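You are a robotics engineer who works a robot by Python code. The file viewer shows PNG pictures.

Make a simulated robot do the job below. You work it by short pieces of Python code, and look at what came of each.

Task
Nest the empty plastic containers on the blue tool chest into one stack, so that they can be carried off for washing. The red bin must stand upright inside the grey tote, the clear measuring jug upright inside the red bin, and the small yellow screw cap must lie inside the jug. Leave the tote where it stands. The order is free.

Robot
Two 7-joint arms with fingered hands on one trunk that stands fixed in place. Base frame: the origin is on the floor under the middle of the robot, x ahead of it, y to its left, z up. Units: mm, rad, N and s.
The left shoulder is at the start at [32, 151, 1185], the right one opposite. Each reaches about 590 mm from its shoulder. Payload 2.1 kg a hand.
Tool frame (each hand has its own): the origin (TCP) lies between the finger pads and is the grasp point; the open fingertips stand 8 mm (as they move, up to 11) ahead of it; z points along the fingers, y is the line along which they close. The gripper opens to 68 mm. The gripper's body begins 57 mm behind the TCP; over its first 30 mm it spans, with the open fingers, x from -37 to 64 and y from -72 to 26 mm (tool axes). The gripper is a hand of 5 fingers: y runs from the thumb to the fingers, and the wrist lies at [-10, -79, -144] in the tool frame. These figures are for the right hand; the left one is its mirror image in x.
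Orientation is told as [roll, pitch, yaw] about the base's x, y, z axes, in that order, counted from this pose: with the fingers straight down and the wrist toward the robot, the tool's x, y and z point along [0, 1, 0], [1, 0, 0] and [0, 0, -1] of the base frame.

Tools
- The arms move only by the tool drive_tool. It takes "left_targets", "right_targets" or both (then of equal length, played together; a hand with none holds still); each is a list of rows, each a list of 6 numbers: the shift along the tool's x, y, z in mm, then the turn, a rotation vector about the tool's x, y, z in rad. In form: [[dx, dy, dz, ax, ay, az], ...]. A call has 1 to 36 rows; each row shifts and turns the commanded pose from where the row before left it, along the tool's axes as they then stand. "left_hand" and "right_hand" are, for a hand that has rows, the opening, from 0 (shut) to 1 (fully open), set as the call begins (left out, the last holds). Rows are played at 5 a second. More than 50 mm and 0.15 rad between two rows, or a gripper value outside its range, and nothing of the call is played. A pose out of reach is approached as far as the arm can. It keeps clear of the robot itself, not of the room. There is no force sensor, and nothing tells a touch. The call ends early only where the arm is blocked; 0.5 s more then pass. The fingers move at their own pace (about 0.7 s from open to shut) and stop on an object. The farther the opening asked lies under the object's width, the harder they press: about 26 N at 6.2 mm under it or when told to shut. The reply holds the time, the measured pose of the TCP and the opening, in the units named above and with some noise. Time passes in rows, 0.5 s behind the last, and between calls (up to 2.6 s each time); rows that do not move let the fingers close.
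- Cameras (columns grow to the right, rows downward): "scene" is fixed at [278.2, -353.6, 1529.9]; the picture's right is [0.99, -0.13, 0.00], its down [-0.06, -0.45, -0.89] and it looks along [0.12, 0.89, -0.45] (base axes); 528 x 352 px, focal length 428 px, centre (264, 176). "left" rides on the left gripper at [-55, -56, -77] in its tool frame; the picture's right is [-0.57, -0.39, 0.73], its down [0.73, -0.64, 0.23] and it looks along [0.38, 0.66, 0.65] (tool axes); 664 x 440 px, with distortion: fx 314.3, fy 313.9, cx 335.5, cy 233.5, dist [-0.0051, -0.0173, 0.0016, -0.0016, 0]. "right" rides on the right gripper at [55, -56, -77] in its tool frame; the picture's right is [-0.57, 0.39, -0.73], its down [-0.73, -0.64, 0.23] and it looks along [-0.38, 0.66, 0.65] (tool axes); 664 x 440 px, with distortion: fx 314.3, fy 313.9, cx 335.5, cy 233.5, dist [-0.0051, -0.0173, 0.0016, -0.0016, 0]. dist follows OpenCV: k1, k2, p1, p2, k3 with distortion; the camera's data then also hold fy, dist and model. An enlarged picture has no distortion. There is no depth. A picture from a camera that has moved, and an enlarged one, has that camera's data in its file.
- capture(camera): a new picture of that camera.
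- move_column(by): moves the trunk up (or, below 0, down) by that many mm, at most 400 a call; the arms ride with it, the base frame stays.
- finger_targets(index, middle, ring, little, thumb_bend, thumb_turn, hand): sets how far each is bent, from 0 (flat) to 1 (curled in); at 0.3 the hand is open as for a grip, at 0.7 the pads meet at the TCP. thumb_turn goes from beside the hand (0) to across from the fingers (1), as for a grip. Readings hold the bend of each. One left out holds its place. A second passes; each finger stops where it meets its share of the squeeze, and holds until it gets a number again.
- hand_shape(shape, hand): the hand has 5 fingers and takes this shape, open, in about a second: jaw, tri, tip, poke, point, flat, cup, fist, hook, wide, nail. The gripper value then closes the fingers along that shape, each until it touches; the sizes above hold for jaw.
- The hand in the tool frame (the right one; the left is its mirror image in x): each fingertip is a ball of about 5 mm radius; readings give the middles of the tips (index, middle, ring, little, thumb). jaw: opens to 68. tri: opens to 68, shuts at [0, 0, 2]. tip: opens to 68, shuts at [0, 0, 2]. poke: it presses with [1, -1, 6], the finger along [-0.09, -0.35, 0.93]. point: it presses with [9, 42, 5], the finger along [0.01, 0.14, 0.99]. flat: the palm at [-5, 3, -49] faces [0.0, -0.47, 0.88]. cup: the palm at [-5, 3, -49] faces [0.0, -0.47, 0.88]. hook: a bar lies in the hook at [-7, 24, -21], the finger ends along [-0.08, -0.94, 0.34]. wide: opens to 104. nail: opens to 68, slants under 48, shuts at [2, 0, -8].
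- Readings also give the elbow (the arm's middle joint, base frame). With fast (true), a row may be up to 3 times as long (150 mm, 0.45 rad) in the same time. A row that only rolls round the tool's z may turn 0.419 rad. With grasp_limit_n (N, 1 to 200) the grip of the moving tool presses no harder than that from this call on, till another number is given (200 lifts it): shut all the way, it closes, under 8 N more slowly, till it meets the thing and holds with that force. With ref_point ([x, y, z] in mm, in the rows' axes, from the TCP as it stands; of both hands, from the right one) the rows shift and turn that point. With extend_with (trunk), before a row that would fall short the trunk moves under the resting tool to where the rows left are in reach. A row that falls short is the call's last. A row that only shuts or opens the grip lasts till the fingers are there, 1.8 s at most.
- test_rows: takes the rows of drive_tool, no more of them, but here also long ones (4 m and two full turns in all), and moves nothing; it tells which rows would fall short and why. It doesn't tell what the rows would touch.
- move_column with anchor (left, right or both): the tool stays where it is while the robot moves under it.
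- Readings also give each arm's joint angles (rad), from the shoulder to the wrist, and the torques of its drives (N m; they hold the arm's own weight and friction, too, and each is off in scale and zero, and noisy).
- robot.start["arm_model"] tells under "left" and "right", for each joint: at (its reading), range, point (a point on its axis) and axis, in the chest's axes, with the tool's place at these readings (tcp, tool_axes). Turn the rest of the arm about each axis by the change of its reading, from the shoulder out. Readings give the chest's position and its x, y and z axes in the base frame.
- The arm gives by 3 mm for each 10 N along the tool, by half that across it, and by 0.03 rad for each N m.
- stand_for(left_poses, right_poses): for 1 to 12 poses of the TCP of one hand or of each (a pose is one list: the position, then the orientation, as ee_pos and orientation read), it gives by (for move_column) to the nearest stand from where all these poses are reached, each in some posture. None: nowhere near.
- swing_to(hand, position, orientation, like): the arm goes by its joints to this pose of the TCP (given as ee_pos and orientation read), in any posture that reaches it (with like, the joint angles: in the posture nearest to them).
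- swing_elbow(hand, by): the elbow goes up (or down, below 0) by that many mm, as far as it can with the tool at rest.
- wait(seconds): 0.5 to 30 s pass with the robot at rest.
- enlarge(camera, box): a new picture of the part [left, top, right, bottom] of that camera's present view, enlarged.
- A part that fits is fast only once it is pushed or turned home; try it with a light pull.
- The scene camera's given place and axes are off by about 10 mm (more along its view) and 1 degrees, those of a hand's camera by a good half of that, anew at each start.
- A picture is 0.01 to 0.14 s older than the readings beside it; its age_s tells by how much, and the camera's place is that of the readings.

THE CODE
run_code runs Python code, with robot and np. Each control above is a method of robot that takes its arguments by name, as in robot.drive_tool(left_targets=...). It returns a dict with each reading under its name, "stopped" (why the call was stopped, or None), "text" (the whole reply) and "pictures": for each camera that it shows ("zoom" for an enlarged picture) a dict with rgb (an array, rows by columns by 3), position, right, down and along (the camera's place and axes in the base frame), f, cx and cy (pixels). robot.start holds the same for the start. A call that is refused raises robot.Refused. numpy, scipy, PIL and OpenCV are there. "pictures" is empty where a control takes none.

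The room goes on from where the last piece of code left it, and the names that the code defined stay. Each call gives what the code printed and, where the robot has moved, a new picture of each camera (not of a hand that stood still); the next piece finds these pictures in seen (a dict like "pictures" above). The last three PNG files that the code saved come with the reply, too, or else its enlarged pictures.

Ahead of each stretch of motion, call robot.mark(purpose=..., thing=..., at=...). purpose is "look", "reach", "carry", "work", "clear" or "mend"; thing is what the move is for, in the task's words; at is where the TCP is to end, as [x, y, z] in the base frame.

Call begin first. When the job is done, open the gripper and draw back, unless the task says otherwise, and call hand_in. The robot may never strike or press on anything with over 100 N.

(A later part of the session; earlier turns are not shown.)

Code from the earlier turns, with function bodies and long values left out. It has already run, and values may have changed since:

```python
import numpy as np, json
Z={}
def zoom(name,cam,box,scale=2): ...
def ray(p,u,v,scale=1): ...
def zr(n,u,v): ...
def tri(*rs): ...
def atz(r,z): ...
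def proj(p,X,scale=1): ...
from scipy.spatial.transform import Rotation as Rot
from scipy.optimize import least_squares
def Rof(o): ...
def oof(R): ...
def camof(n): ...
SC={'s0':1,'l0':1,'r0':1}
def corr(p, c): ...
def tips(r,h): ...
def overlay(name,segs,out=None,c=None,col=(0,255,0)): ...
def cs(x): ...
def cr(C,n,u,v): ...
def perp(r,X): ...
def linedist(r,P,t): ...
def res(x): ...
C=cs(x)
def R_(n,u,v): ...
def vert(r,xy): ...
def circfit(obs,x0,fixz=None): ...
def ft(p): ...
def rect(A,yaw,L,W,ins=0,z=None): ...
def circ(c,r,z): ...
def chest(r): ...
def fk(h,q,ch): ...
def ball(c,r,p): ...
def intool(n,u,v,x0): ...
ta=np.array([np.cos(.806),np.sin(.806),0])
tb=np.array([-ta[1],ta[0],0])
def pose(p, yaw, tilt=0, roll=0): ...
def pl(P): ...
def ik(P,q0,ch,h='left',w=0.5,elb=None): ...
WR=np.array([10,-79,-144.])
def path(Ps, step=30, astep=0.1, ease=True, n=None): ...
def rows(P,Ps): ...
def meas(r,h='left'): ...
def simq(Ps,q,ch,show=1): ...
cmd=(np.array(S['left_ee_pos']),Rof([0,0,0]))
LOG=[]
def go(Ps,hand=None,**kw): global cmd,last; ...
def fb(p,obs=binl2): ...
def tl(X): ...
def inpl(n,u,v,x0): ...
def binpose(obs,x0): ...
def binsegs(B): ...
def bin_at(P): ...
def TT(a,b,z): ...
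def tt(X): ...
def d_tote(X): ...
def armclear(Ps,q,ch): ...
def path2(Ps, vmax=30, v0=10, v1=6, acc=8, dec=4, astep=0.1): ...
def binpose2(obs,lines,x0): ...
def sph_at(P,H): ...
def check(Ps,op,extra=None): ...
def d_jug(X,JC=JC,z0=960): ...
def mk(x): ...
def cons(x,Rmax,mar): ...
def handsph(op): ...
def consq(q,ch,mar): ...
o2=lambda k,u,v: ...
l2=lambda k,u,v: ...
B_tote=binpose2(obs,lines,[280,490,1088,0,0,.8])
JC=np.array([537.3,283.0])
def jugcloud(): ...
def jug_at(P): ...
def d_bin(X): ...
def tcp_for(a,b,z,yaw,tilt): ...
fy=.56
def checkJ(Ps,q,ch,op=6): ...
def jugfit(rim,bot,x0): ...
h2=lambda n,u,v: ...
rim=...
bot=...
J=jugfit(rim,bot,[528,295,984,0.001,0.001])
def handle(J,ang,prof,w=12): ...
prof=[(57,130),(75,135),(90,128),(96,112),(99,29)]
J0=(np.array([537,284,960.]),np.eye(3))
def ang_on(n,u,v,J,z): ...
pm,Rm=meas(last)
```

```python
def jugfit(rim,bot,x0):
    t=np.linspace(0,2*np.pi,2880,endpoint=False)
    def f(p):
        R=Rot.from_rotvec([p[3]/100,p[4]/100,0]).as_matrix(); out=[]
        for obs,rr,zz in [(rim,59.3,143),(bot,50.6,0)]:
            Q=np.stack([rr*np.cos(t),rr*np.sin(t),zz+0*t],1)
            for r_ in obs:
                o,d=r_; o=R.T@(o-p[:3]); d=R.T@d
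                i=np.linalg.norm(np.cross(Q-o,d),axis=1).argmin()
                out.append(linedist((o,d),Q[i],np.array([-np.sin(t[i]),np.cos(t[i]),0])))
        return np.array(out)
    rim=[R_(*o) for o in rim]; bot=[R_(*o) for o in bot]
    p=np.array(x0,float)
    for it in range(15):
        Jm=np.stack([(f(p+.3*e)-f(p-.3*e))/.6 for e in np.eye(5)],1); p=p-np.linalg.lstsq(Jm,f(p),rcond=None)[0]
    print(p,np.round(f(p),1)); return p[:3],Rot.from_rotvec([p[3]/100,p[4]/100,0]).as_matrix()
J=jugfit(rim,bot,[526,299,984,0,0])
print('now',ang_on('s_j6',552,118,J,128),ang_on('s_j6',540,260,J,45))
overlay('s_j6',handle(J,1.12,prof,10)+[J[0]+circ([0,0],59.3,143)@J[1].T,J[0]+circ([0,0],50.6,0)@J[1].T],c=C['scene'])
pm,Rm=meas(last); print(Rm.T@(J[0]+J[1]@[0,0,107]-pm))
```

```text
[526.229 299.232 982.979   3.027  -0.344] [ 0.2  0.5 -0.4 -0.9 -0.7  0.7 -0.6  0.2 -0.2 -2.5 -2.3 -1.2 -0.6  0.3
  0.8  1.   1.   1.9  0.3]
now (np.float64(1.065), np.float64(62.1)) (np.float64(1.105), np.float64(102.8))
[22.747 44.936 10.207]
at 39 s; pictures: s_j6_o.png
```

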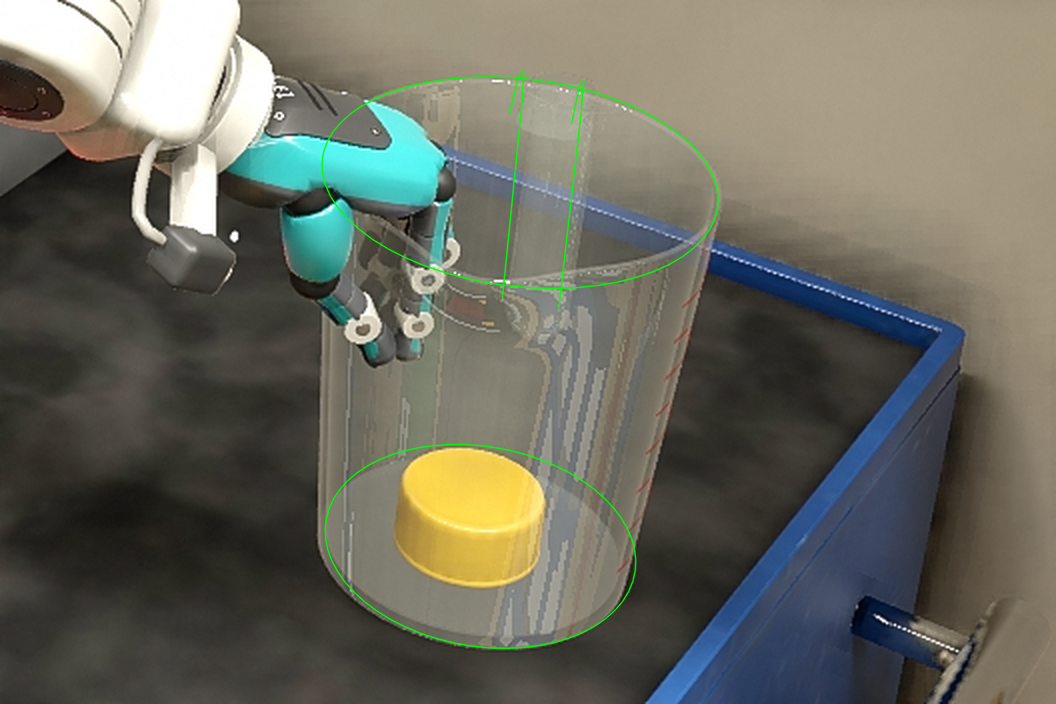

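```python
def jugcloud(ang):
    pts=[circ([0,0],51+8.5*t,143*t) for t in np.linspace(0,1,12)]
    hd=np.array([np.cos(ang),np.sin(ang),0]);hn=np.array([-hd[1],hd[0],0]); t=np.linspace(0,2*np.pi,12)
    for rr,zz in [(98,27),(98,50),(97,75),(96,100),(93,120),(80,135)]:
        pts.append(rr*hd+np.outer(10.5*np.cos(t),hn)+np.outer(5*np.sin(t),hd)+[0,0,zz])
    pts.append([-71*hd+[0,0,141]]); pts.append([[0,0,0],[25,0,0],[-25,0,0],[0,25,0],[0,-25,0]])
    return np.concatenate(pts)
JP=jugcloud(1.10)
Jm_=(J[0]+[-.5,-1,0],Rot.from_rotvec([.018,-.003,0]).as_matrix())
Jt=(Rm.T@(Jm_[0]-pm),Rm.T@Jm_[1])
fy=.42
by=70
st_=(cmd[0]+[0,0,by],cmd[1])
W=[st_,tcp_for(115,-215,1125,.18,.23),tcp_for(105,-125,1168,.26,.23),tcp_for(118,-20,1172,.35,.23),tcp_for(150,80,1164,fy,.23),tcp_for(175,105,1112,fy,.22)]
W2=[W[-1],tcp_for(188,106,1060,fy,.22),tcp_for(193,106,1010,fy,.22),tcp_for(194,106,968,fy,.22)]
ch=chest(last); q=np.array(last['left_joint angles'])
checkJ(path2(W,vmax=32,v0=10,v1=10,acc=10,dec=8)+path2(W2,vmax=25),q,(ch[0]+[0,0,by],ch[1]),20)
print(robot.stand_for(left_poses=[pl(P) for P in W[2:]+W2[1:]])['text'])
```

```text
[ 133. -270. 1062.] err 0.0 fore 204 hand 186 263 jug 202 251 357 [-0.8  2.4  0.6  1.4  1.5 -0.5  0.8]
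[ 128. -259. 1079.] err 0.0 fore 211 hand 187 266 jug 191 241 349 [-0.7  2.3  0.5  1.4  1.5 -0.5  0.8]
[ 122. -241. 1102.] err 0.0 fore 220 hand 189 271 jug 174 223 339 [-0.6  2.3  0.5  1.5  1.5 -0.6  0.8]
[ 116. -217. 1123.] err 0.0 fore 228 hand 191 268 jug 151 203 329 [-0.5  2.2  0.5  1.6  1.5 -0.7  0.8]
[ 110. -191. 1142.] err 0.0 fore 235 hand 184 259 jug 126 182 321 [-0.3  2.1  0.5  1.7  1.5 -0.8  0.7]
[ 107. -163. 1157.] err 0.0 fore 240 hand 172 249 jug 99 162 316 [-0.2  2.   0.4  1.7  1.5 -0.9  0.7]
[ 105. -131. 1167.] err 0.0 fore 235 hand 158 237 jug 71 139 313 [ 0.   1.9  0.4  1.7  1.5 -1.1  0.6]
[ 106.  -98. 1170.] err 0.0 fore 213 hand 142 221 jug 45 116 311 [ 0.2  1.7  0.4  1.7  1.4 -1.2  0.5]
[ 110.  -65. 1171.] err 0.0 fore 186 hand 131 207 jug 32 98 314 [ 0.3  1.6  0.5  1.7  1.3 -1.4  0.4]
[ 115.  -33. 1172.] err 0.0 fore 170 hand 126 195 jug 31 88 321 [ 0.3  1.5  0.6  1.7  1.2 -1.6  0.3]
[ 122.   -0. 1172.] err 0.0 fore 163 hand 125 187 jug 30 85 331 [ 0.3  1.4  0.7  1.6  1.2 -1.6  0.1]
[ 129.   32. 1170.] err 0.0 fore 160 hand 129 181 jug 29 84 343 [ 0.3  1.4  0.8  1.5  1.1 -1.7  0. ]
[ 139.   63. 1167.] err 0.0 fore 162 hand 136 177 jug 29 80 359 [ 0.3  1.4  0.8  1.4  1.1 -1.7 -0.1]
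[ 157.   87. 1158.] err 0.0 fore 167 hand 139 166 jug 40 71 379 [ 0.3  1.4  0.8  1.2  1.1 -1.6 -0.3]
[ 167.   97. 1137.] err 0.0 fore 160 hand 127 145 jug 46 51 386 [ 0.3  1.4  0.8  1.1  1.1 -1.5 -0.3]
[ 173.  102. 1121.] err 0.0 fore 151 hand 117 129 jug 50 36 389 [ 0.3  1.4  0.8  1.   1.1 -1.5 -0.4]
[ 175.  105. 1112.] err 0.0 fore 147 hand 113 120 jug 52 29 391 [ 0.3  1.4  0.8  1.   1.1 -1.5 -0.4]
[ 178.  105. 1103.] err 0.0 fore 141 hand 107 111 jug 51 22 392 [ 0.3  1.3  0.8  1.   1.1 -1.4 -0.4]
[ 183.  106. 1085.] err 0.0 fore 131 hand 98 94 jug 50 16 393 [ 0.3  1.3  0.8  1.   1.  -1.4 -0.5]
[ 188.  106. 1061.] err 0.0 fore 115 hand 88 71 jug 49 13 395 [ 0.3  1.2  0.8  1.   1.  -1.3 -0.5]
[ 191.  106. 1037.] err 0.0 fore 99 hand 70 49 jug 47 12 396 [ 0.3  1.2  0.8  1.   1.  -1.3 -0.5]
[ 193.  106. 1015.] err 0.0 fore 84 hand 55 31 jug 45 11 398 [ 0.2  1.1  0.8  0.9  1.  -1.2 -0.6]
[193. 106. 997.] err 0.0 fore 71 hand 44 19 jug 44 9 399 [ 0.2  1.1  0.8  0.9  1.  -1.2 -0.6]
[194. 106. 984.] err 0.0 fore 60 hand 38 11 jug 44 8 401 [ 0.2  1.1  0.8  0.9  1.  -1.2 -0.6]
[194. 106. 974.] err 0.0 fore 53 hand 35 5 jug 44 8 402 [ 0.2  1.1  0.8  0.9  1.  -1.1 -0.7]
[194. 106. 968.] err 0.0 fore 49 hand 35 1 jug 44 7 403 [ 0.2  1.1  0.8  0.9  1.  -1.1 -0.7]
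by: None
at 39 s; pictures: scene
```

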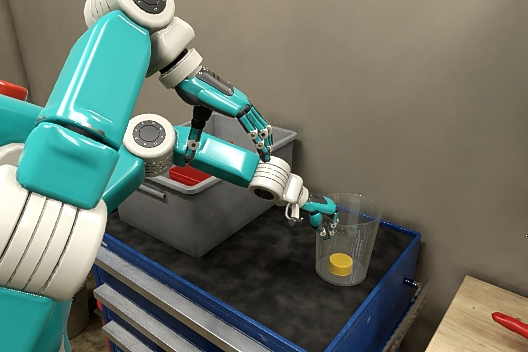

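```python
before=meas(last)
r=robot.move_column(by=65); last=r; LOG.append(r); print(r['text'])
m=meas(r); print(m[0]-before[0],Rot.from_matrix(m[1]@before[1].T).as_rotvec())
```

```text
time: 40.7
left_ee_pos: [482.3, 268.9, 1155.4]
left_orientation: [-0.004, -0.218, 0.121]
left_opening: 0.1
left_shape: jaw
left_bend: [0.7, 0.72, 0.72, 0.71, 0.68, 0.97]
left_fingertips: [[-4.1, 1.6, 2.9], [7.4, 0.5, 2.1], [17.8, -0.8, -0.4], [28.1, 4.3, -9.1], [-2.1, -5.2, 1.0]]
left_joint angles: [-0.888, 2.372, 0.592, 1.356, 1.506, -0.49, 0.838]
left_joint torques: [7.33, 1.34, 2.41, -1.32, -0.1, 0.24, -0.06]
left_elbow: [172.9, 292.5, 1334.5]
right_ee_pos: [298.4, 51.1, 1422.9]
right_orientation: [-0.003, 0.003, -0.002]
right_opening: 68.0
right_shape: jaw
right_bend: [0.3, 0.3, 0.3, 0.3, 0.3, 0.97]
right_fingertips: [[3.5, 39.0, 2.0], [-7.2, 38.7, 3.2], [-18.1, 37.9, -0.6], [-28.0, 36.6, -12.2], [0.2, -38.4, 1.2]]
right_joint angles: [2.578, -0.152, -1.374, 0.693, -1.471, 1.909, -2.248]
right_joint torques: [3.97, 1.86, 1.22, -0.94, -0.11, -0.08, 0.0]
right_elbow: [142.5, -95.1, 1429.8]
trunk travel left (down, up): [-490.0, 414.0]
chest position: [13.4, 3.3, 1251.5]
chest axes: [[0.9992, -0.0001, -0.0395], [0.0, 1.0, -0.0019], [0.0395, 0.0019, 0.9992]]
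[-0.6  1.1 65. ] [ 0.004 -0.001 -0.002]
at 41 s; pictures: scene, right, left
```

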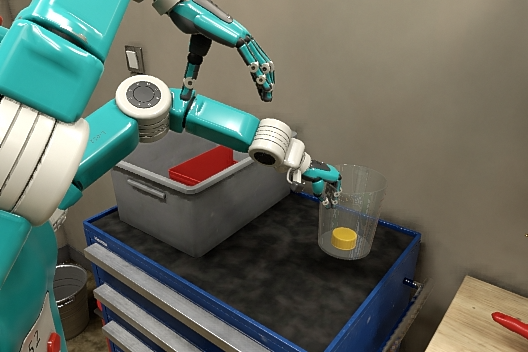

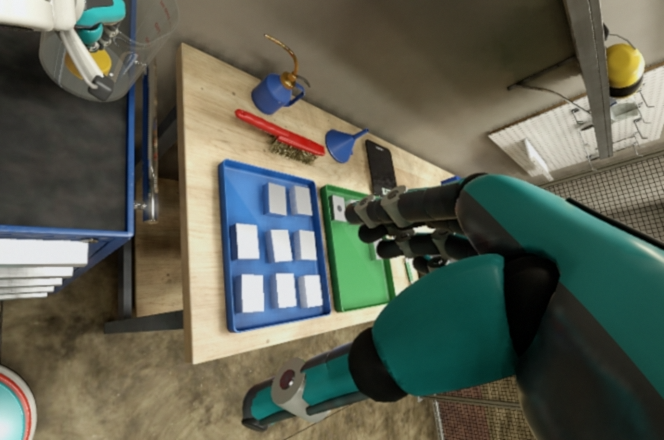

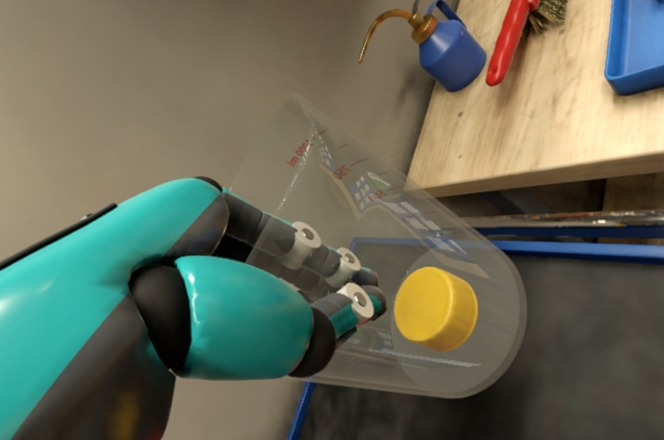

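```python
cmd=(cmd[0]+[0,0,65],cmd[1])
print(robot.test_rows(left_targets=[[0,0,0,0,0,0]])['text']); print(cmd[0]+np.array(last['left_fingertips'])@cmd[1].T); print(tips(last,'left'))
W=[cmd,tcp_for(115,-215,1125,.18,.23),tcp_for(105,-125,1168,.26,.23),tcp_for(118,-20,1172,.35,.23),tcp_for(150,80,1164,fy,.23),tcp_for(178,106,1112,fy,.22)]
W2=[W[-1],tcp_for(191,106,1060,fy,.22),tcp_for(198,106,1010,fy,.22),tcp_for(200,106,968,fy,.22)]
PsB=path2(W,vmax=32,v0=10,v1=10,acc=10,dec=8); PsC=path2(W2,vmax=25)
checkJ(PsB+PsC,np.array(last['left_joint angles']),chest(last),15)
print(robot.test_rows(left_targets=rows(cmd,PsB+PsC))['text'])
H=handsph(15); d=d_bin(sph_at(PsC[-1],H))-H[:,3]; print(H[np.argsort(d)[:3]],np.sort(d)[:3])
```

```text
every row is in reach
left fingertips at the last pose, as now bent (base frame): [[485.0, 265.0, 1154.0], [482.0, 276.0, 1155.0], [479.0, 286.0, 1158.0], [482.0, 297.0, 1167.0], [478.0, 266.0, 1155.0]]
[[ 486.642  266.173 1153.319]
 [ 484.026  277.441 1153.86 ]
 [ 480.98   287.549 1156.016]
 [ 482.804  298.143 1165.619]
 [ 479.403  267.314 1153.689]]
[[ 484.966  265.082 1152.931]
 [ 482.35   276.352 1153.429]
 [ 479.305  286.468 1155.548]
 [ 481.142  297.103 1165.105]
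 [ 477.727  266.224 1153.307]]
[ 133. -271. 1058.] err 0.0 fore 198 hand 184 260 jug 202 251 361 [-0.9  2.4  0.6  1.3  1.5 -0.5  0.8]
[ 129. -261. 1073.] err 0.0 fore 205 hand 185 264 jug 193 243 354 [-0.8  2.3  0.6  1.4  1.5 -0.6  0.8]
[ 123. -245. 1096.] err 0.0 fore 215 hand 187 269 jug 177 227 345 [-0.7  2.3  0.6  1.5  1.5 -0.6  0.8]
[ 117. -224. 1117.] err 0.0 fore 224 hand 190 272 jug 158 209 336 [-0.6  2.2  0.6  1.5  1.5 -0.7  0.7]
[ 112. -200. 1136.] err 0.0 fore 231 hand 190 264 jug 135 189 328 [-0.4  2.1  0.5  1.6  1.5 -0.8  0.7]
[ 108. -174. 1152.] err 0.0 fore 237 hand 179 255 jug 110 170 323 [-0.3  2.1  0.5  1.6  1.5 -0.9  0.7]
[ 106. -145. 1164.] err 0.0 fore 237 hand 167 245 jug 84 150 319 [-0.2  2.   0.5  1.7  1.5 -1.   0.6]
[ 105. -114. 1169.] err 0.0 fore 225 hand 152 230 jug 57 127 316 [-0.   1.8  0.5  1.7  1.5 -1.2  0.5]
[ 107.  -83. 1171.] err 0.0 fore 205 hand 139 215 jug 36 107 316 [ 0.1  1.7  0.5  1.7  1.4 -1.3  0.5]
[ 112.  -51. 1172.] err 0.0 fore 186 hand 130 202 jug 31 92 320 [ 0.2  1.6  0.5  1.7  1.3 -1.4  0.4]
[ 118.  -21. 1172.] err 0.0 fore 174 hand 127 192 jug 31 86 328 [ 0.2  1.5  0.6  1.6  1.2 -1.5  0.2]
[ 124.   10. 1171.] err 0.0 fore 167 hand 127 185 jug 30 85 337 [ 0.3  1.4  0.7  1.5  1.2 -1.6  0.1]
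[ 131.   40. 1170.] err 0.0 fore 165 hand 131 181 jug 28 83 349 [ 0.3  1.4  0.8  1.4  1.1 -1.6 -0. ]
[ 142.   69. 1166.] err 0.0 fore 167 hand 138 176 jug 31 79 365 [ 0.3  1.4  0.8  1.3  1.1 -1.6 -0.1]
[ 159.   89. 1156.] err 0.0 fore 171 hand 138 164 jug 41 68 383 [ 0.3  1.5  0.8  1.1  1.2 -1.5 -0.2]
[ 169.   99. 1135.] err 0.0 fore 163 hand 126 144 jug 47 49 390 [ 0.3  1.5  0.7  1.   1.2 -1.5 -0.3]
[ 175.  104. 1121.] err 0.0 fore 157 hand 119 130 jug 51 36 393 [ 0.2  1.4  0.7  1.   1.2 -1.4 -0.4]
[ 178.  106. 1112.] err 0.0 fore 152 hand 115 122 jug 53 30 395 [ 0.2  1.4  0.7  1.   1.2 -1.4 -0.4]
[ 181.  106. 1102.] err 0.0 fore 146 hand 109 113 jug 52 22 396 [ 0.2  1.4  0.7  1.   1.2 -1.4 -0.4]
[ 186.  106. 1085.] err 0.0 fore 135 hand 99 96 jug 51 17 397 [ 0.2  1.4  0.7  1.   1.1 -1.3 -0.4]
[ 191.  106. 1061.] err 0.0 fore 119 hand 89 74 jug 49 13 398 [ 0.2  1.3  0.7  0.9  1.1 -1.3 -0.5]
[ 195.  106. 1037.] err 0.0 fore 102 hand 73 53 jug 47 12 400 [ 0.2  1.3  0.7  0.9  1.1 -1.2 -0.5]
[ 198.  106. 1015.] err 0.0 fore 87 hand 59 38 jug 45 11 402 [ 0.2  1.2  0.7  0.9  1.1 -1.2 -0.6]
[199. 106. 997.] err 0.0 fore 74 hand 48 26 jug 44 9 404 [ 0.2  1.2  0.7  0.8  1.1 -1.1 -0.6]
[200. 106. 984.] err 0.0 fore 63 hand 43 17 jug 44 8 406 [ 0.2  1.2  0.7  0.8  1.1 -1.1 -0.6]
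[200. 106. 974.] err 0.0 fore 56 hand 41 11 jug 44 8 407 [ 0.2  1.1  0.7  0.8  1.1 -1.1 -0.7]
[200. 106. 968.] err 0.0 fore 51 hand 41 9 jug 44 7 408 [ 0.2  1.1  0.7  0.8  1.1 -1.1 -0.7]
every row is in reach
left fingertips at the last pose, as now bent (base frame): [[267.0, 565.0, 1073.0], [260.0, 574.0, 1073.0], [254.0, 583.0, 1076.0], [254.0, 594.0, 1085.0], [259.0, 564.0, 1073.0]]
[[  0.    -22.685 -12.      8.   ]
 [  0.    -23.537 -22.      6.5  ]
 [  0.    -24.019 -32.      8.5  ]] [ 9.453 12.974 15.507]
at 41 s; pictures: scene
```

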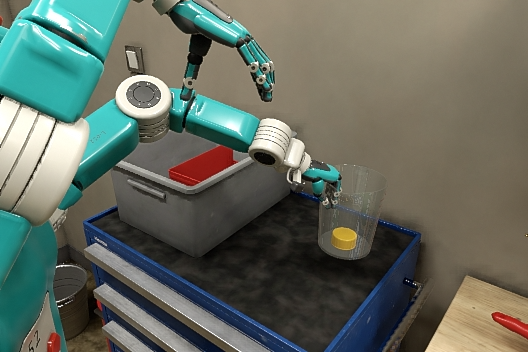

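```python
robot.mark(purpose='carry',thing='clear measuring jug',at=[float(a) for a in W2[-1][0]])
r=go(PsB)
Z['l15']=robot.capture(camera='left')['pictures']['left'];SC['l15']=1
def jugsegs(J,ang=1.10): return handle(J,ang,prof,10)+[J[0]+circ([0,0],59.3,143)@J[1].T,J[0]+circ([0,0],50.6,0)@J[1].T]
overlay('l15',jugsegs(jug_at(meas(last)))+binsegs(B_tote),c=C['left'])
zoom('s_k1','scene',[130,70,300,220])
overlay('s_k1',jugsegs(jug_at(meas(last)))+binsegs(B_tote)[:4],c=C['scene'])
```

```text
t 45.5 stopped None pos [ 247.1  552.6 1217.4] ori [-0.006 -0.221  0.426] err [-2.695 -0.671 -1.684] [-0.005 -0.003  0.005] open 0.1
 q [0.438, 1.333, 0.733, 1.042, 0.984, -1.51, -0.407] elb [56.7, 364.8, 1226.8] chest [11.0, 4.7, 1251.9] [0.9993, -0.0001, -0.0379]
 tq [2.48, 6.67, 1.48, 2.01, 0.28, 0.43, -0.03] bend [0.71, 0.71, 0.71, 0.71, 0.68, 0.97] tips [[-3.9, 0.7, 3.1], [7.3, 0.3, 3.0], [17.3, 1.3, -0.1], [27.2, 6.3, -8.6], [-1.4, -4.9, 1.3]]
s_k1 1003.3 379.0 248.7 (352, 528, 3) /workdir/runs/start0
at 45 s; pictures: scene, left, l15_o.png, s_k1.png, s_k1_o.png
```

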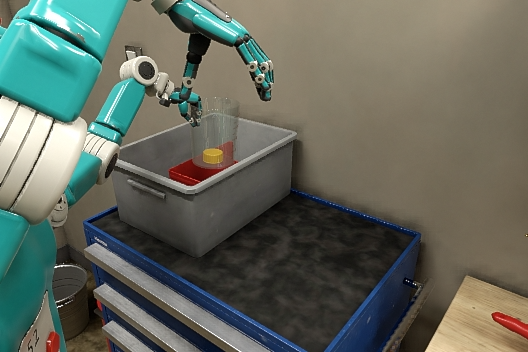

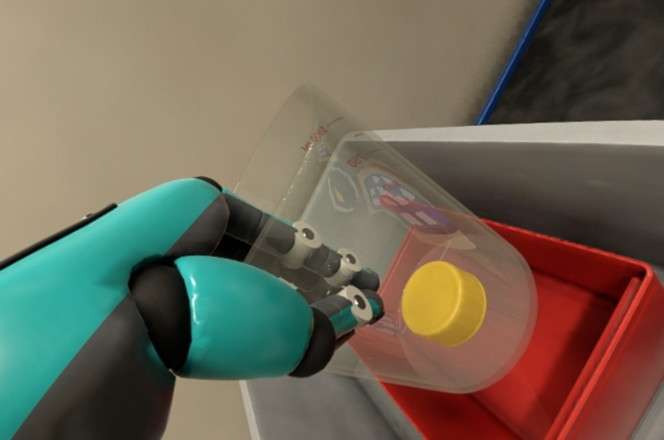

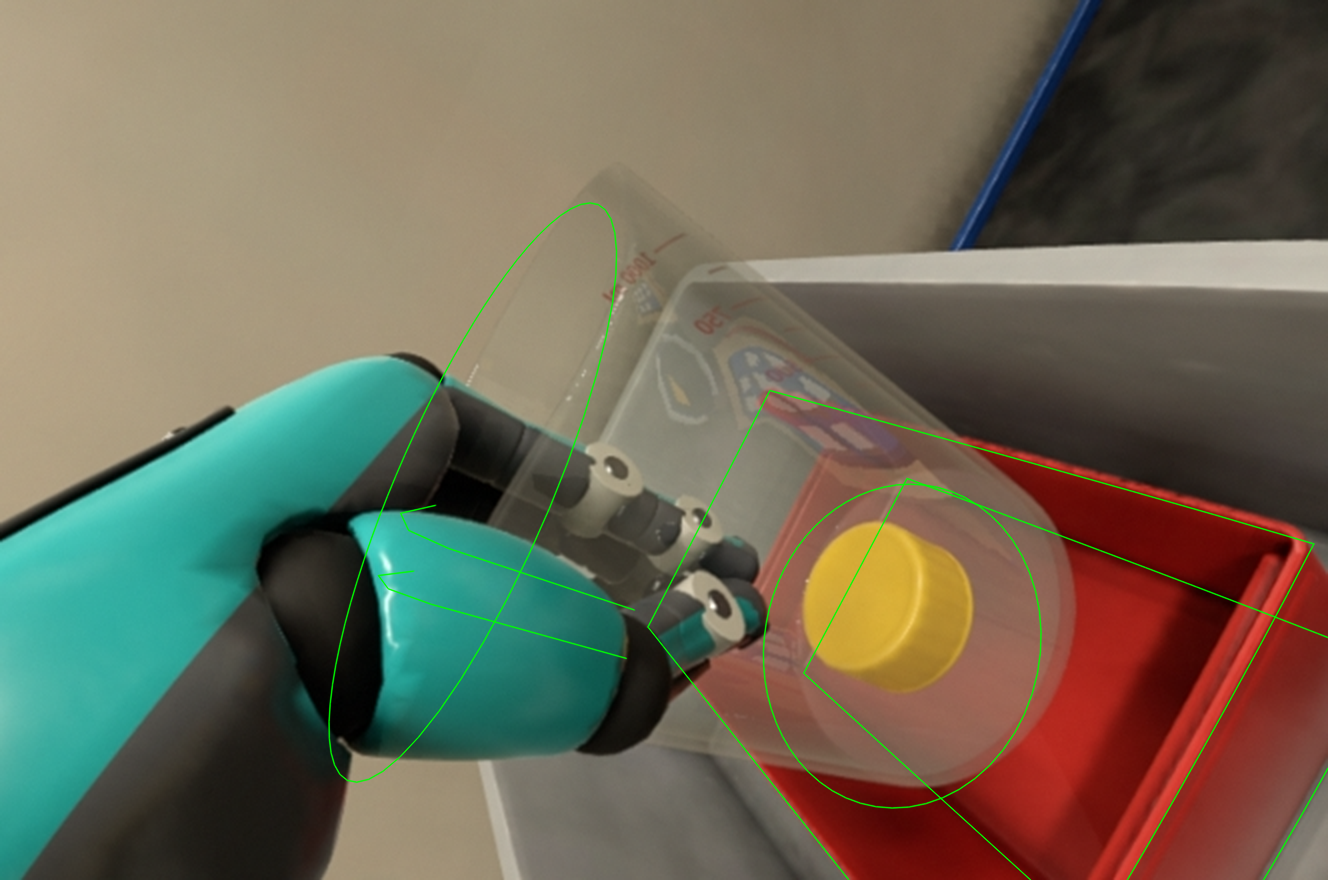

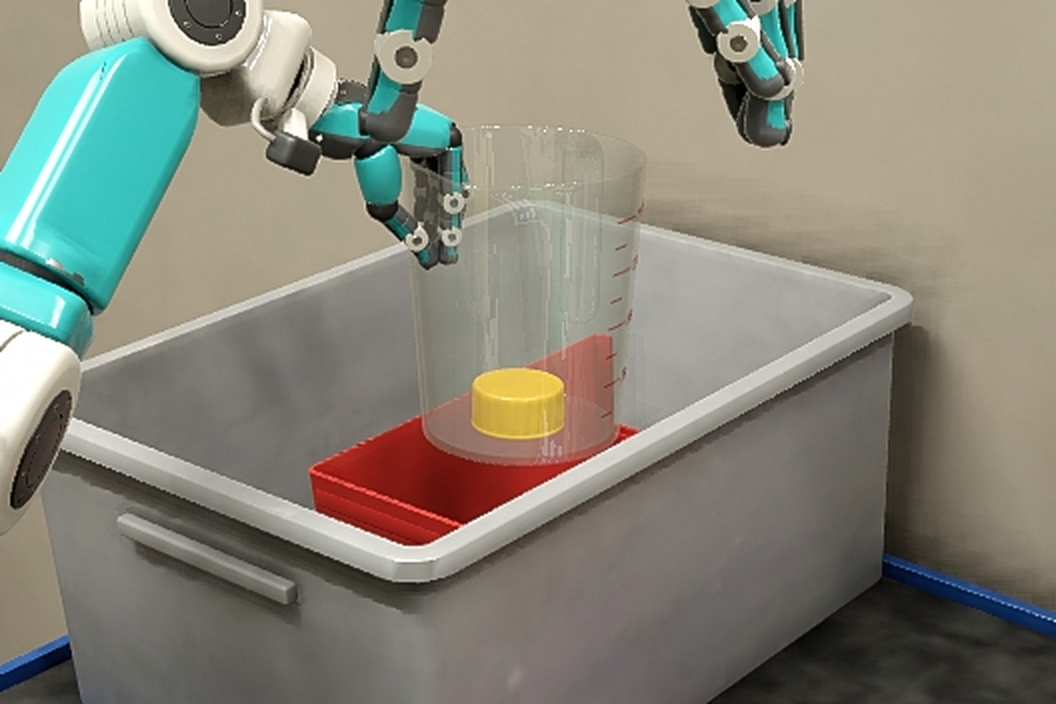

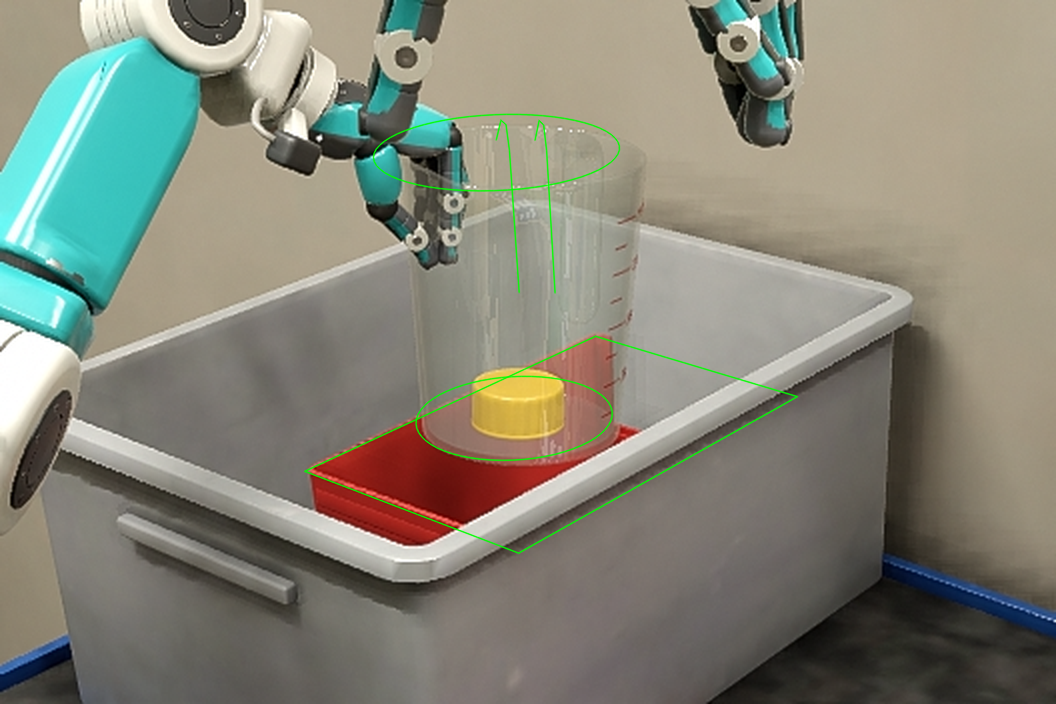

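```python
zoom('s_k2','scene',[175,90,255,180])
zoom('l_k2','left',[220,60,580,420])
```

```text
s_k2 1672.2 455.6 336.4 (352, 528, 3) /workdir/runs/start0
l_k2 374.8 251.1 213.1 (441, 664, 3) /workdir/runs/start0
at 45 s; pictures: s_k2.png, l_k2.png
```

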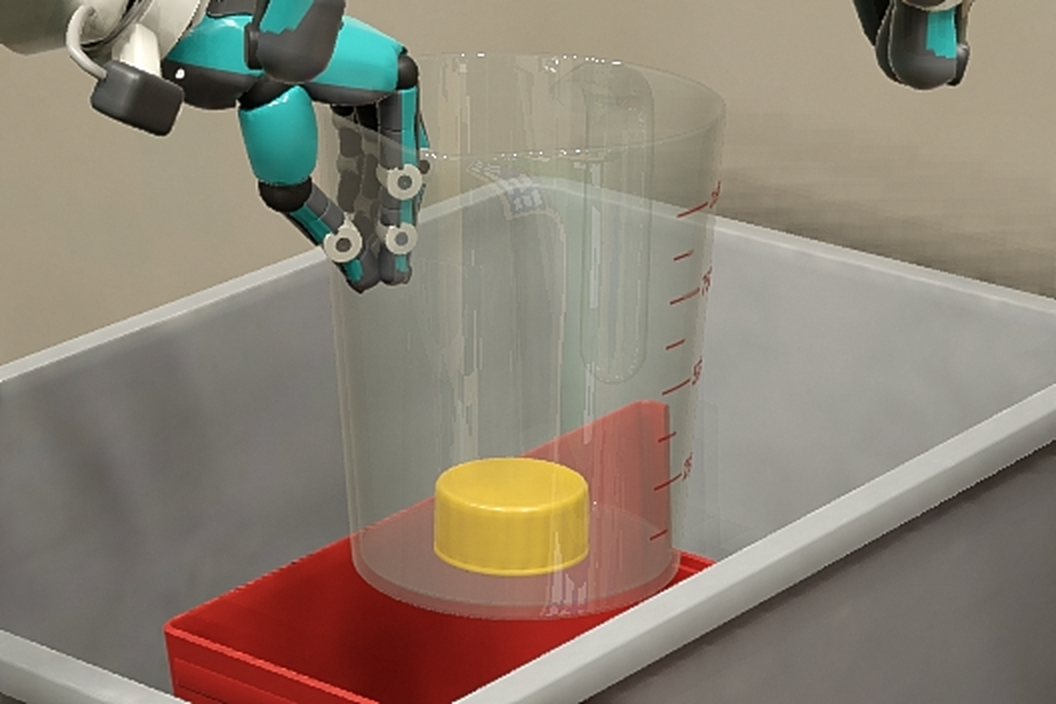

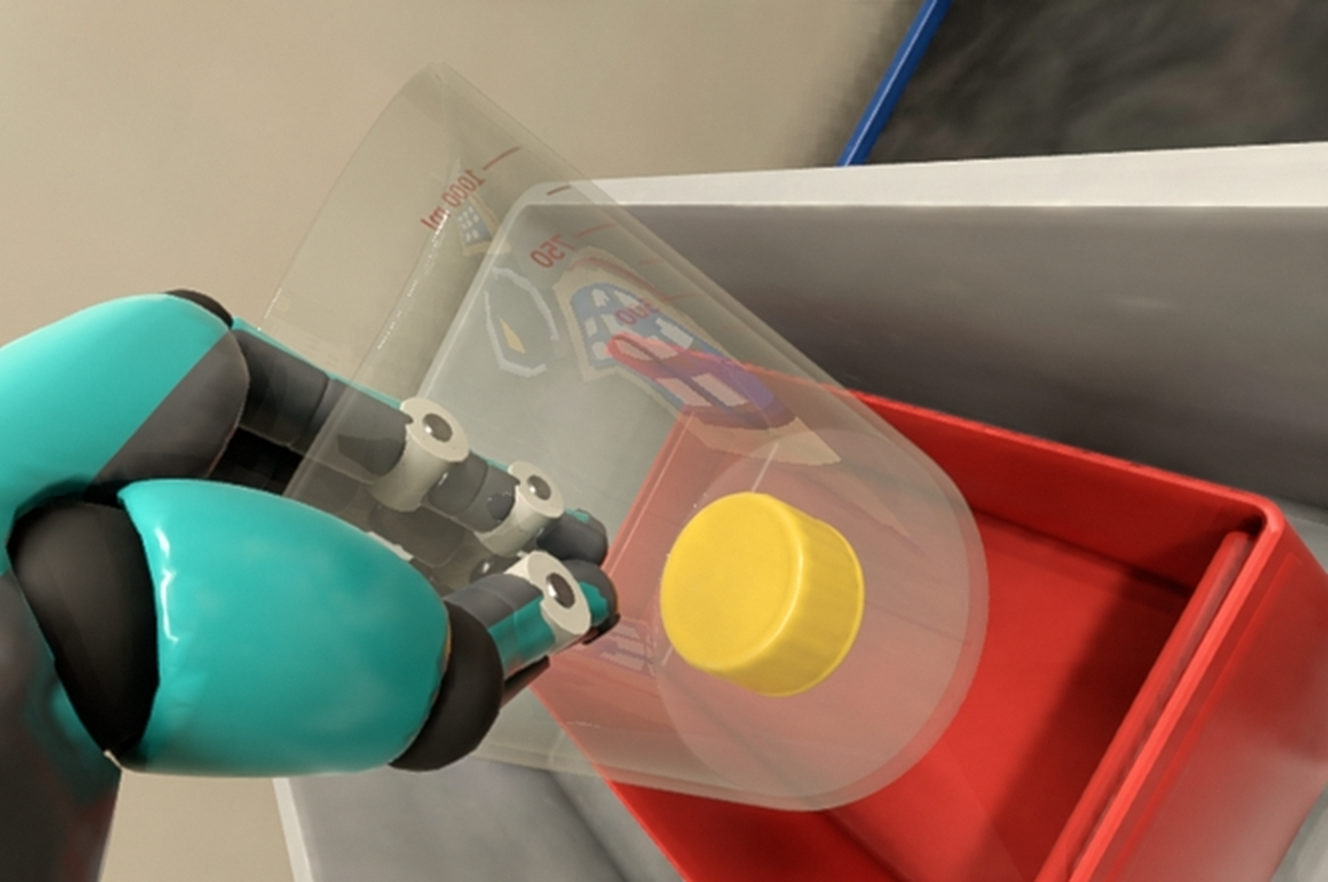

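```python
rim=[('s_k2',430,56),('s_k2',500,53),('s_k2',600,60),('s_k2',680,78),('s_k2',725,103),('s_k2',700,131),('l_k2',437,62),('l_k2',380,120),('l_k2',320,218),('l_k2',275,300)]
bot=[('s_k2',354,568),('s_k2',390,598),('s_k2',450,614),('s_k2',520,620),('s_k2',600,613),('s_k2',678,572),('l_k2',988,600),('l_k2',972,680),('l_k2',925,755),('l_k2',870,795),('l_k2',820,809),('l_k2',975,520)]
j0=jug_at(meas(last)); J2=jugfit(rim,bot,np.r_[j0[0],0,0])
print(tt(J2[0]),tt(J2[0]+J2[1]@[0,0,143]),'pred',tt(j0[0]))
print('handle',ang_on('s_k2',612,375,J2,30),ang_on('s_k2',620,110,J2,118))
for rr in [95,100]:
    o,d=R_('s_k2',614,300); o=J2[1].T@(o-J2[0]); d=J2[1].T@d
    a_=d[:2]@d[:2]; b_=2*o[:2]@d[:2]; c_=o[:2]@o[:2]-rr*rr; t=(-b_+np.sqrt(b_*b_-4*a_*c_))/2/a_; X=o+t*d; print(rr,np.arctan2(X[1],X[0]),X[2])
obs=[('B','s_k2',168,628),('C','s_k2',665,403),('A','l_k2',1272,512),('D','l_k2',608,350)]
lines=[('R','l_k2',900,408),('R','l_k2',1100,462),('R','l_k2',1230,498),('N','l_k2',1220,620),('N','l_k2',1150,750),('N','l_k2',1090,860),('L','l_k2',560,725),('L','l_k2',670,860),('L','s_k2',250,587),('L','s_k2',330,547),('L','s_k2',580,430),('N','s_k2',250,662),('N','s_k2',330,692)]
B3=binpose2(obs,lines,[277,488,1087,0,0,.81])
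```

```text
[ 282.637  583.712 1108.044   -5.122    7.359] [-0.3 -0.5 -0.4 -0.  -0.1  0.9 -0.3  0.4  0.8  0.7  0.1 -0.5 -0.1 -0.1
 -0.1  0.2  0.1  0.  -0.   0.1  0.4 -0.1]
[[ 169.865   96.984 1108.044]] [[ 182.419   94.465 1250.47 ]] pred [[ 175.486  107.105 1110.214]]
handle (np.float64(1.216), np.float64(95.6)) (np.float64(1.228), np.float64(100.4))
95 1.2143378677461176 56.01828406542006
100 1.2295611670219997 54.42940260424791
pose [ 279.445  489.098 1085.325    0.018   -0.001    0.814] res [0.1 0.8 0.5 0.7 0.2 0.2 0.4 0.4 0.  0.3 0.3 0.1 0.4 0.1 0.6 0.1 0.3]
nr [[  99.388   33.777 1085.325]]
nl [[  98.247  181.749 1087.992]]
fl [[ 330.24   183.532 1088.324]]
fr [[ 331.381   35.561 1085.657]]
at 45 s; pictures: none, as the robot has not moved
```

```python
pm,Rm=meas(last); Jt=(Rm.T@(J2[0]-pm),Rm.T@J2[1]); JP=jugcloud(1.22)
B_tote=(np.array([278.5,489,1086.5]),Rot.from_euler('z',.812).as_matrix())
terr=np.array([-2.3,-.8,-1.2])
fy=.43
for tl_ in [.24,.28]:
    W2=[cmd,tcp_for(184,107,1075,fy,tl_),tcp_for(194,107,1020,fy,tl_),tcp_for(198,107,972,fy,tl_)]
    j=jug_at(W2[-1]); print('tilt',tl_,'jug axis',j[1][:,2]@ta,j[1][:,2]@tb,'TCP',tt(W2[-1][0]),'wrist',tt(W2[-1][0]+W2[-1][1]@WR))
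    PsC=path2(W2,vmax=25)
    checkJ(PsC,np.array(last['left_joint angles']),chest(last),15)
    print(robot.test_rows(left_targets=rows(cmd,PsC))['text'])
```

```text
tilt 0.24 jug axis 0.06812576992432448 -0.015614170960997346 TCP [[ 148.767  111.013 1080.396]] wrist [[  49.226  161.061 1201.49 ]]
[ 176.  100. 1101.] err 0.0 fore 141 hand 112 113 jug 45 17 396 [ 0.5  1.3  0.6  1.   1.  -1.4 -0.4]
[ 181.  105. 1086.] err 0.0 fore 131 hand 108 98 jug 50 16 398 [ 0.4  1.3  0.7  0.9  1.  -1.4 -0.5]
[ 186.  108. 1063.] err 0.0 fore 116 hand 91 76 jug 51 17 400 [ 0.4  1.3  0.8  0.9  1.  -1.4 -0.5]
[ 191.  108. 1039.] err 0.0 fore 100 hand 73 55 jug 49 15 402 [ 0.4  1.2  0.8  0.9  1.  -1.3 -0.6]
[ 194.  107. 1018.] err 0.0 fore 86 hand 60 40 jug 47 13 404 [ 0.4  1.2  0.8  0.8  1.  -1.2 -0.6]
[ 196.  107. 1001.] err 0.0 fore 74 hand 50 29 jug 45 12 406 [ 0.4  1.1  0.8  0.8  1.  -1.2 -0.7]
[197. 107. 987.] err 0.0 fore 64 hand 45 20 jug 45 11 408 [ 0.4  1.1  0.8  0.8  1.  -1.2 -0.7]
[198. 107. 978.] err 0.0 fore 57 hand 42 14 jug 45 10 410 [ 0.4  1.1  0.8  0.7  1.  -1.1 -0.7]
[198. 107. 972.] err 0.0 fore 53 hand 41 11 jug 45 9 411 [ 0.4  1.1  0.8  0.7  1.  -1.1 -0.8]
every row is in reach
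left fingertips at the last pose, as now bent (base frame): [[259.0, 573.0, 1078.0], [254.0, 583.0, 1078.0], [249.0, 592.0, 1081.0], [248.0, 602.0, 1090.0], [252.0, 574.0, 1078.0]]
tilt 0.28 jug axis 0.030969604152868917 -0.0009455865291089831 TCP [[ 144.77   112.59  1078.419]] wrist [[  40.808  164.384 1194.979]]
[ 176.  100. 1102.] err 0.0 fore 138 hand 113 112 jug 46 18 393 [ 0.4  1.3  0.7  1.   1.  -1.5 -0.4]
[ 181.  105. 1087.] err 0.0 fore 125 hand 106 96 jug 50 16 392 [ 0.4  1.2  0.8  1.   0.9 -1.4 -0.5]
[ 186.  108. 1064.] err 0.0 fore 109 hand 84 73 jug 52 18 393 [ 0.4  1.2  0.9  1.   0.9 -1.4 -0.6]
[ 191.  108. 1040.] err 0.0 fore 93 hand 66 52 jug 50 16 396 [ 0.3  1.1  0.9  1.   0.9 -1.3 -0.6]
[ 194.  107. 1019.] err 0.0 fore 79 hand 52 36 jug 49 14 398 [ 0.3  1.1  0.9  0.9  0.9 -1.3 -0.7]
[ 196.  107. 1001.] err 0.0 fore 66 hand 42 24 jug 48 13 401 [ 0.3  1.1  0.9  0.9  0.9 -1.2 -0.7]
[197. 107. 987.] err 0.0 fore 57 hand 37 15 jug 47 13 403 [ 0.3  1.1  0.9  0.9  0.9 -1.2 -0.7]
[198. 107. 978.] err 0.0 fore 50 hand 35 9 jug 47 12 405 [ 0.3  1.   0.9  0.8  0.9 -1.2 -0.8]
[198. 107. 972.] err 0.0 fore 45 hand 33 6 jug 47 11 406 [ 0.3  1.   0.9  0.8  0.9 -1.1 -0.8]
every row is in reach
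left fingertips at the last pose, as now bent (base frame): [[255.0, 572.0, 1076.0], [250.0, 582.0, 1076.0], [246.0, 590.0, 1079.0], [243.0, 601.0, 1089.0], [248.0, 572.0, 1076.0]]
at 45 s; pictures: scene
```

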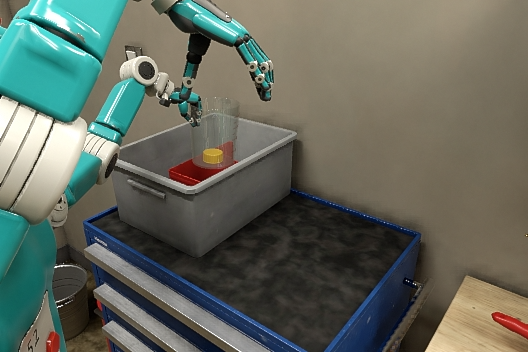

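```python
tl_=.245
def cmp(P): return (P[0]-terr*[.7,.7,.5],P[1])
W2=[cmd,cmp(tcp_for(184,107.5,1075,fy,tl_)),cmp(tcp_for(193,107.5,1020,fy,tl_)),cmp(tcp_for(196,107.5,971,fy,tl_))]
PsC=path2(W2,vmax=24,v0=10,v1=4,acc=8,dec=4)
print(robot.test_rows(left_targets=rows(cmd,PsC))['text'])
robot.mark(purpose='carry',thing='clear measuring jug',at=[float(a) for a in W2[-1][0]])
r=go(PsC)
Z['l16']=robot.capture(camera='left')['pictures']['left'];SC['l16']=1
overlay('l16',jugsegs(jug_at(meas(last)),1.22)+binsegs(B_tote),c=C['left'])
zoom('s_k3','scene',[110,110,270,220])
overlay('s_k3',jugsegs(jug_at(meas(last)),1.22)+binsegs(B_tote)[:4],c=C['scene'])
```

```text
every row is in reach
left fingertips at the last pose, as now bent (base frame): [[258.0, 573.0, 1077.0], [254.0, 583.0, 1077.0], [249.0, 591.0, 1080.0], [247.0, 602.0, 1090.0], [251.0, 573.0, 1078.0]]
t 47.8 stopped None pos [ 254.7  574.5 1078.8] ori [-0.003 -0.243  0.434] err [-2.579 -2.94  -0.958] [-0.003  0.001  0.003] open 0.1
 q [0.319, 1.042, 0.897, 0.846, 0.895, -1.18, -0.733] elb [69.7, 350.2, 1166.2] chest [11.1, 4.7, 1251.9] [0.9993, -0.0001, -0.0379]
 tq [2.16, 6.3, 1.19, 2.62, 0.32, 0.34, -0.02] bend [0.71, 0.71, 0.71, 0.71, 0.68, 0.97] tips [[-3.9, 0.7, 3.1], [6.8, 0.8, 2.2], [17.3, 1.3, -0.1], [27.8, 5.3, -8.5], [-1.4, -4.9, 1.3]]
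s_k3 1368.2 500.8 211.2 (352, 528, 3) /workdir/runs/start0
at 48 s; pictures: scene, left, l16_o.png, s_k3.png, s_k3_o.png
```

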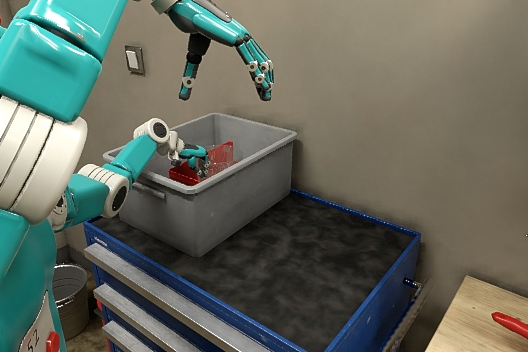

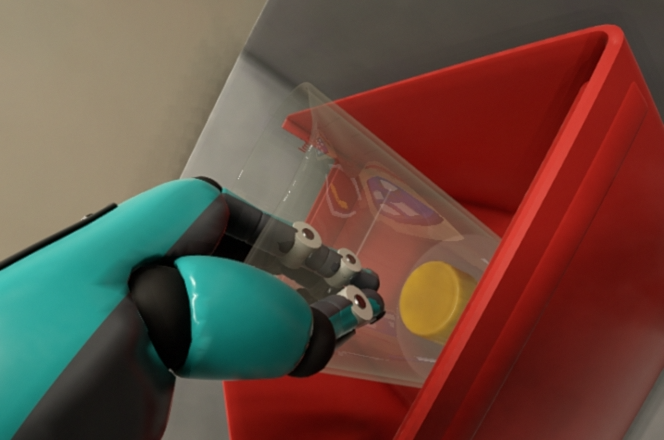

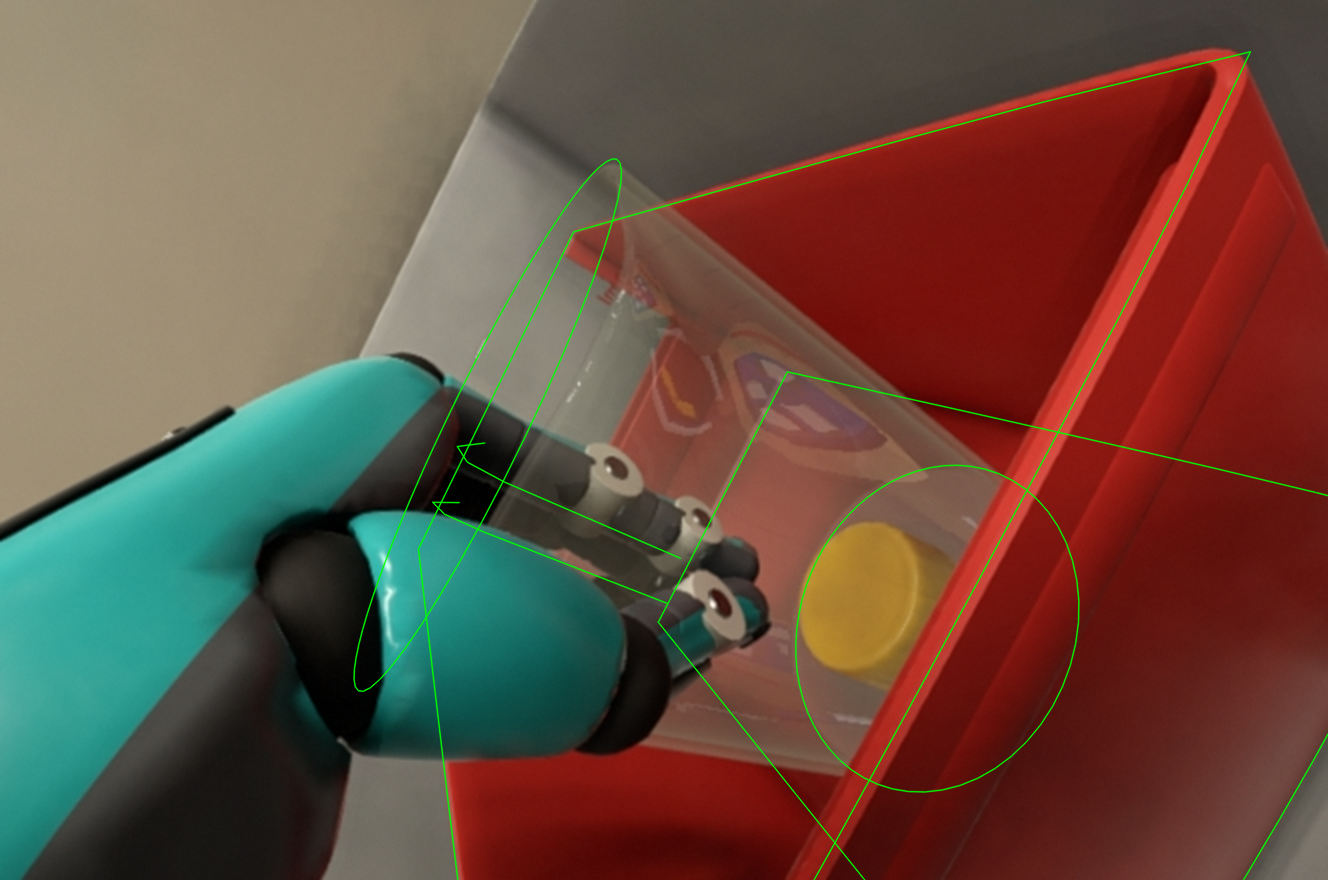

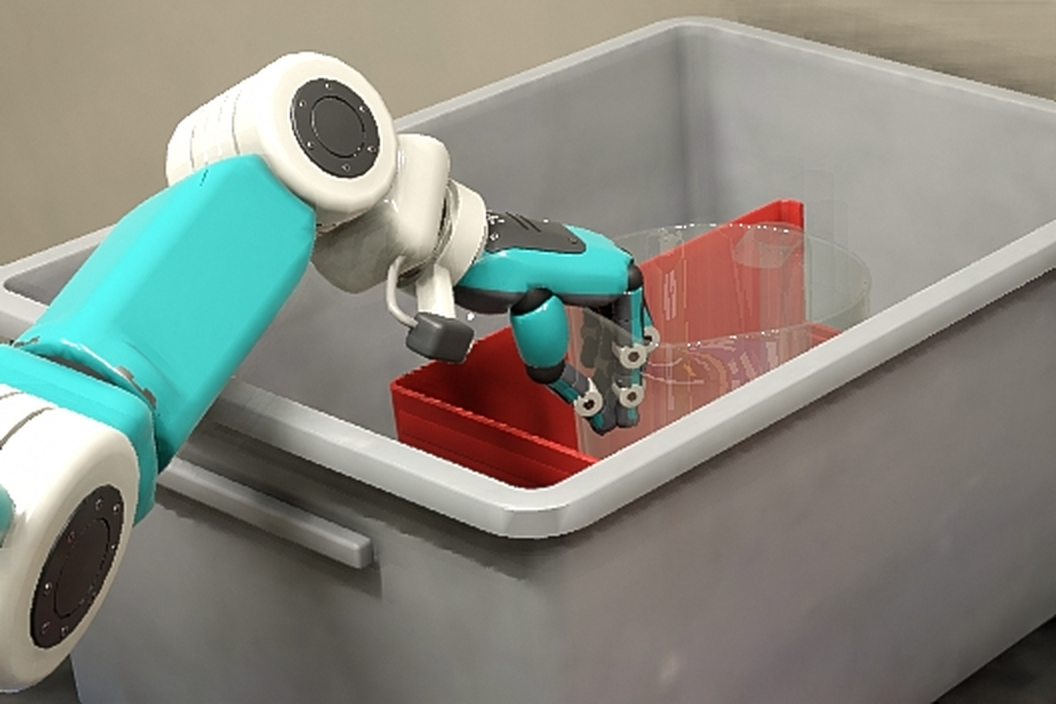

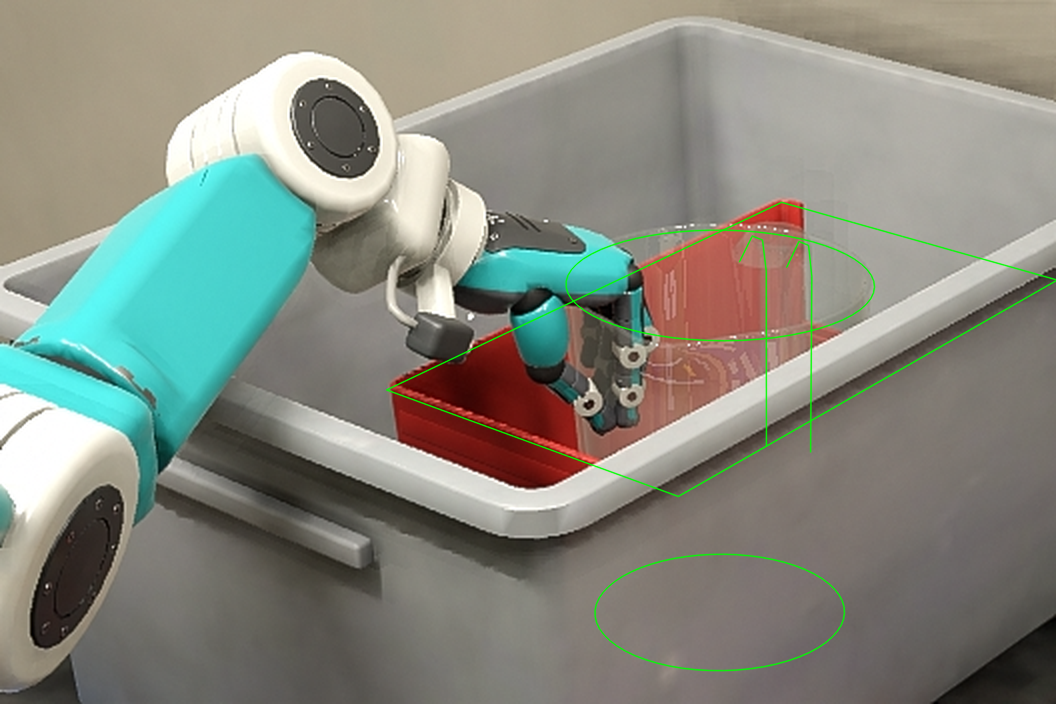

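```python
Pf=(cmd[0]+[0,0,-4]-2.0*ta,cmd[1])
checkJ([cmd,Pf],np.array(last['left_joint angles']),chest(last),15)
r=go([(0.5*(cmd[0]+Pf[0]),cmd[1]),Pf])
Z['l17']=robot.capture(camera='left')['pictures']['left'];SC['l17']=1
zoom('s_k4','scene',[165,125,255,195])
zoom('l_k4','left',[220,60,580,420])
```

```text
[198. 107. 972.] err 0.0 fore 51 hand 40 10 jug 45 9 409 [ 0.4  1.1  0.8  0.8  0.9 -1.1 -0.8]
[196. 107. 968.] err 0.0 fore 47 hand 37 7 jug 45 9 408 [ 0.4  1.1  0.9  0.8  0.9 -1.1 -0.8]
t 48.6 stopped None pos [ 253.8  575.  1076.5] ori [-0.003 -0.245  0.434] err [-2.094 -0.997  0.742] [-0.003 -0.001  0.003] open 0.1
 q [0.312, 1.035, 0.904, 0.845, 0.897, -1.173, -0.74] elb [69.8, 347.8, 1164.0] chest [10.7, 4.2, 1251.9] [0.9993, -0.0001, -0.0377]
 tq [1.98, 5.84, 0.89, 2.23, 0.32, 0.27, -0.05] bend [0.71, 0.71, 0.71, 0.71, 0.68, 0.97] tips [[-3.9, 0.7, 3.1], [6.8, 0.8, 2.2], [16.9, -0.7, 0.4], [27.8, 5.3, -8.5], [-1.4, -4.9, 1.3]]
s_k4 2150.0 535.5 256.5 (352, 528, 3) /workdir/runs/start0
l_k4 374.8 251.1 213.1 (441, 664, 3) /workdir/runs/start0
at 49 s; pictures: scene, left, s_k4.png, l_k4.png
```

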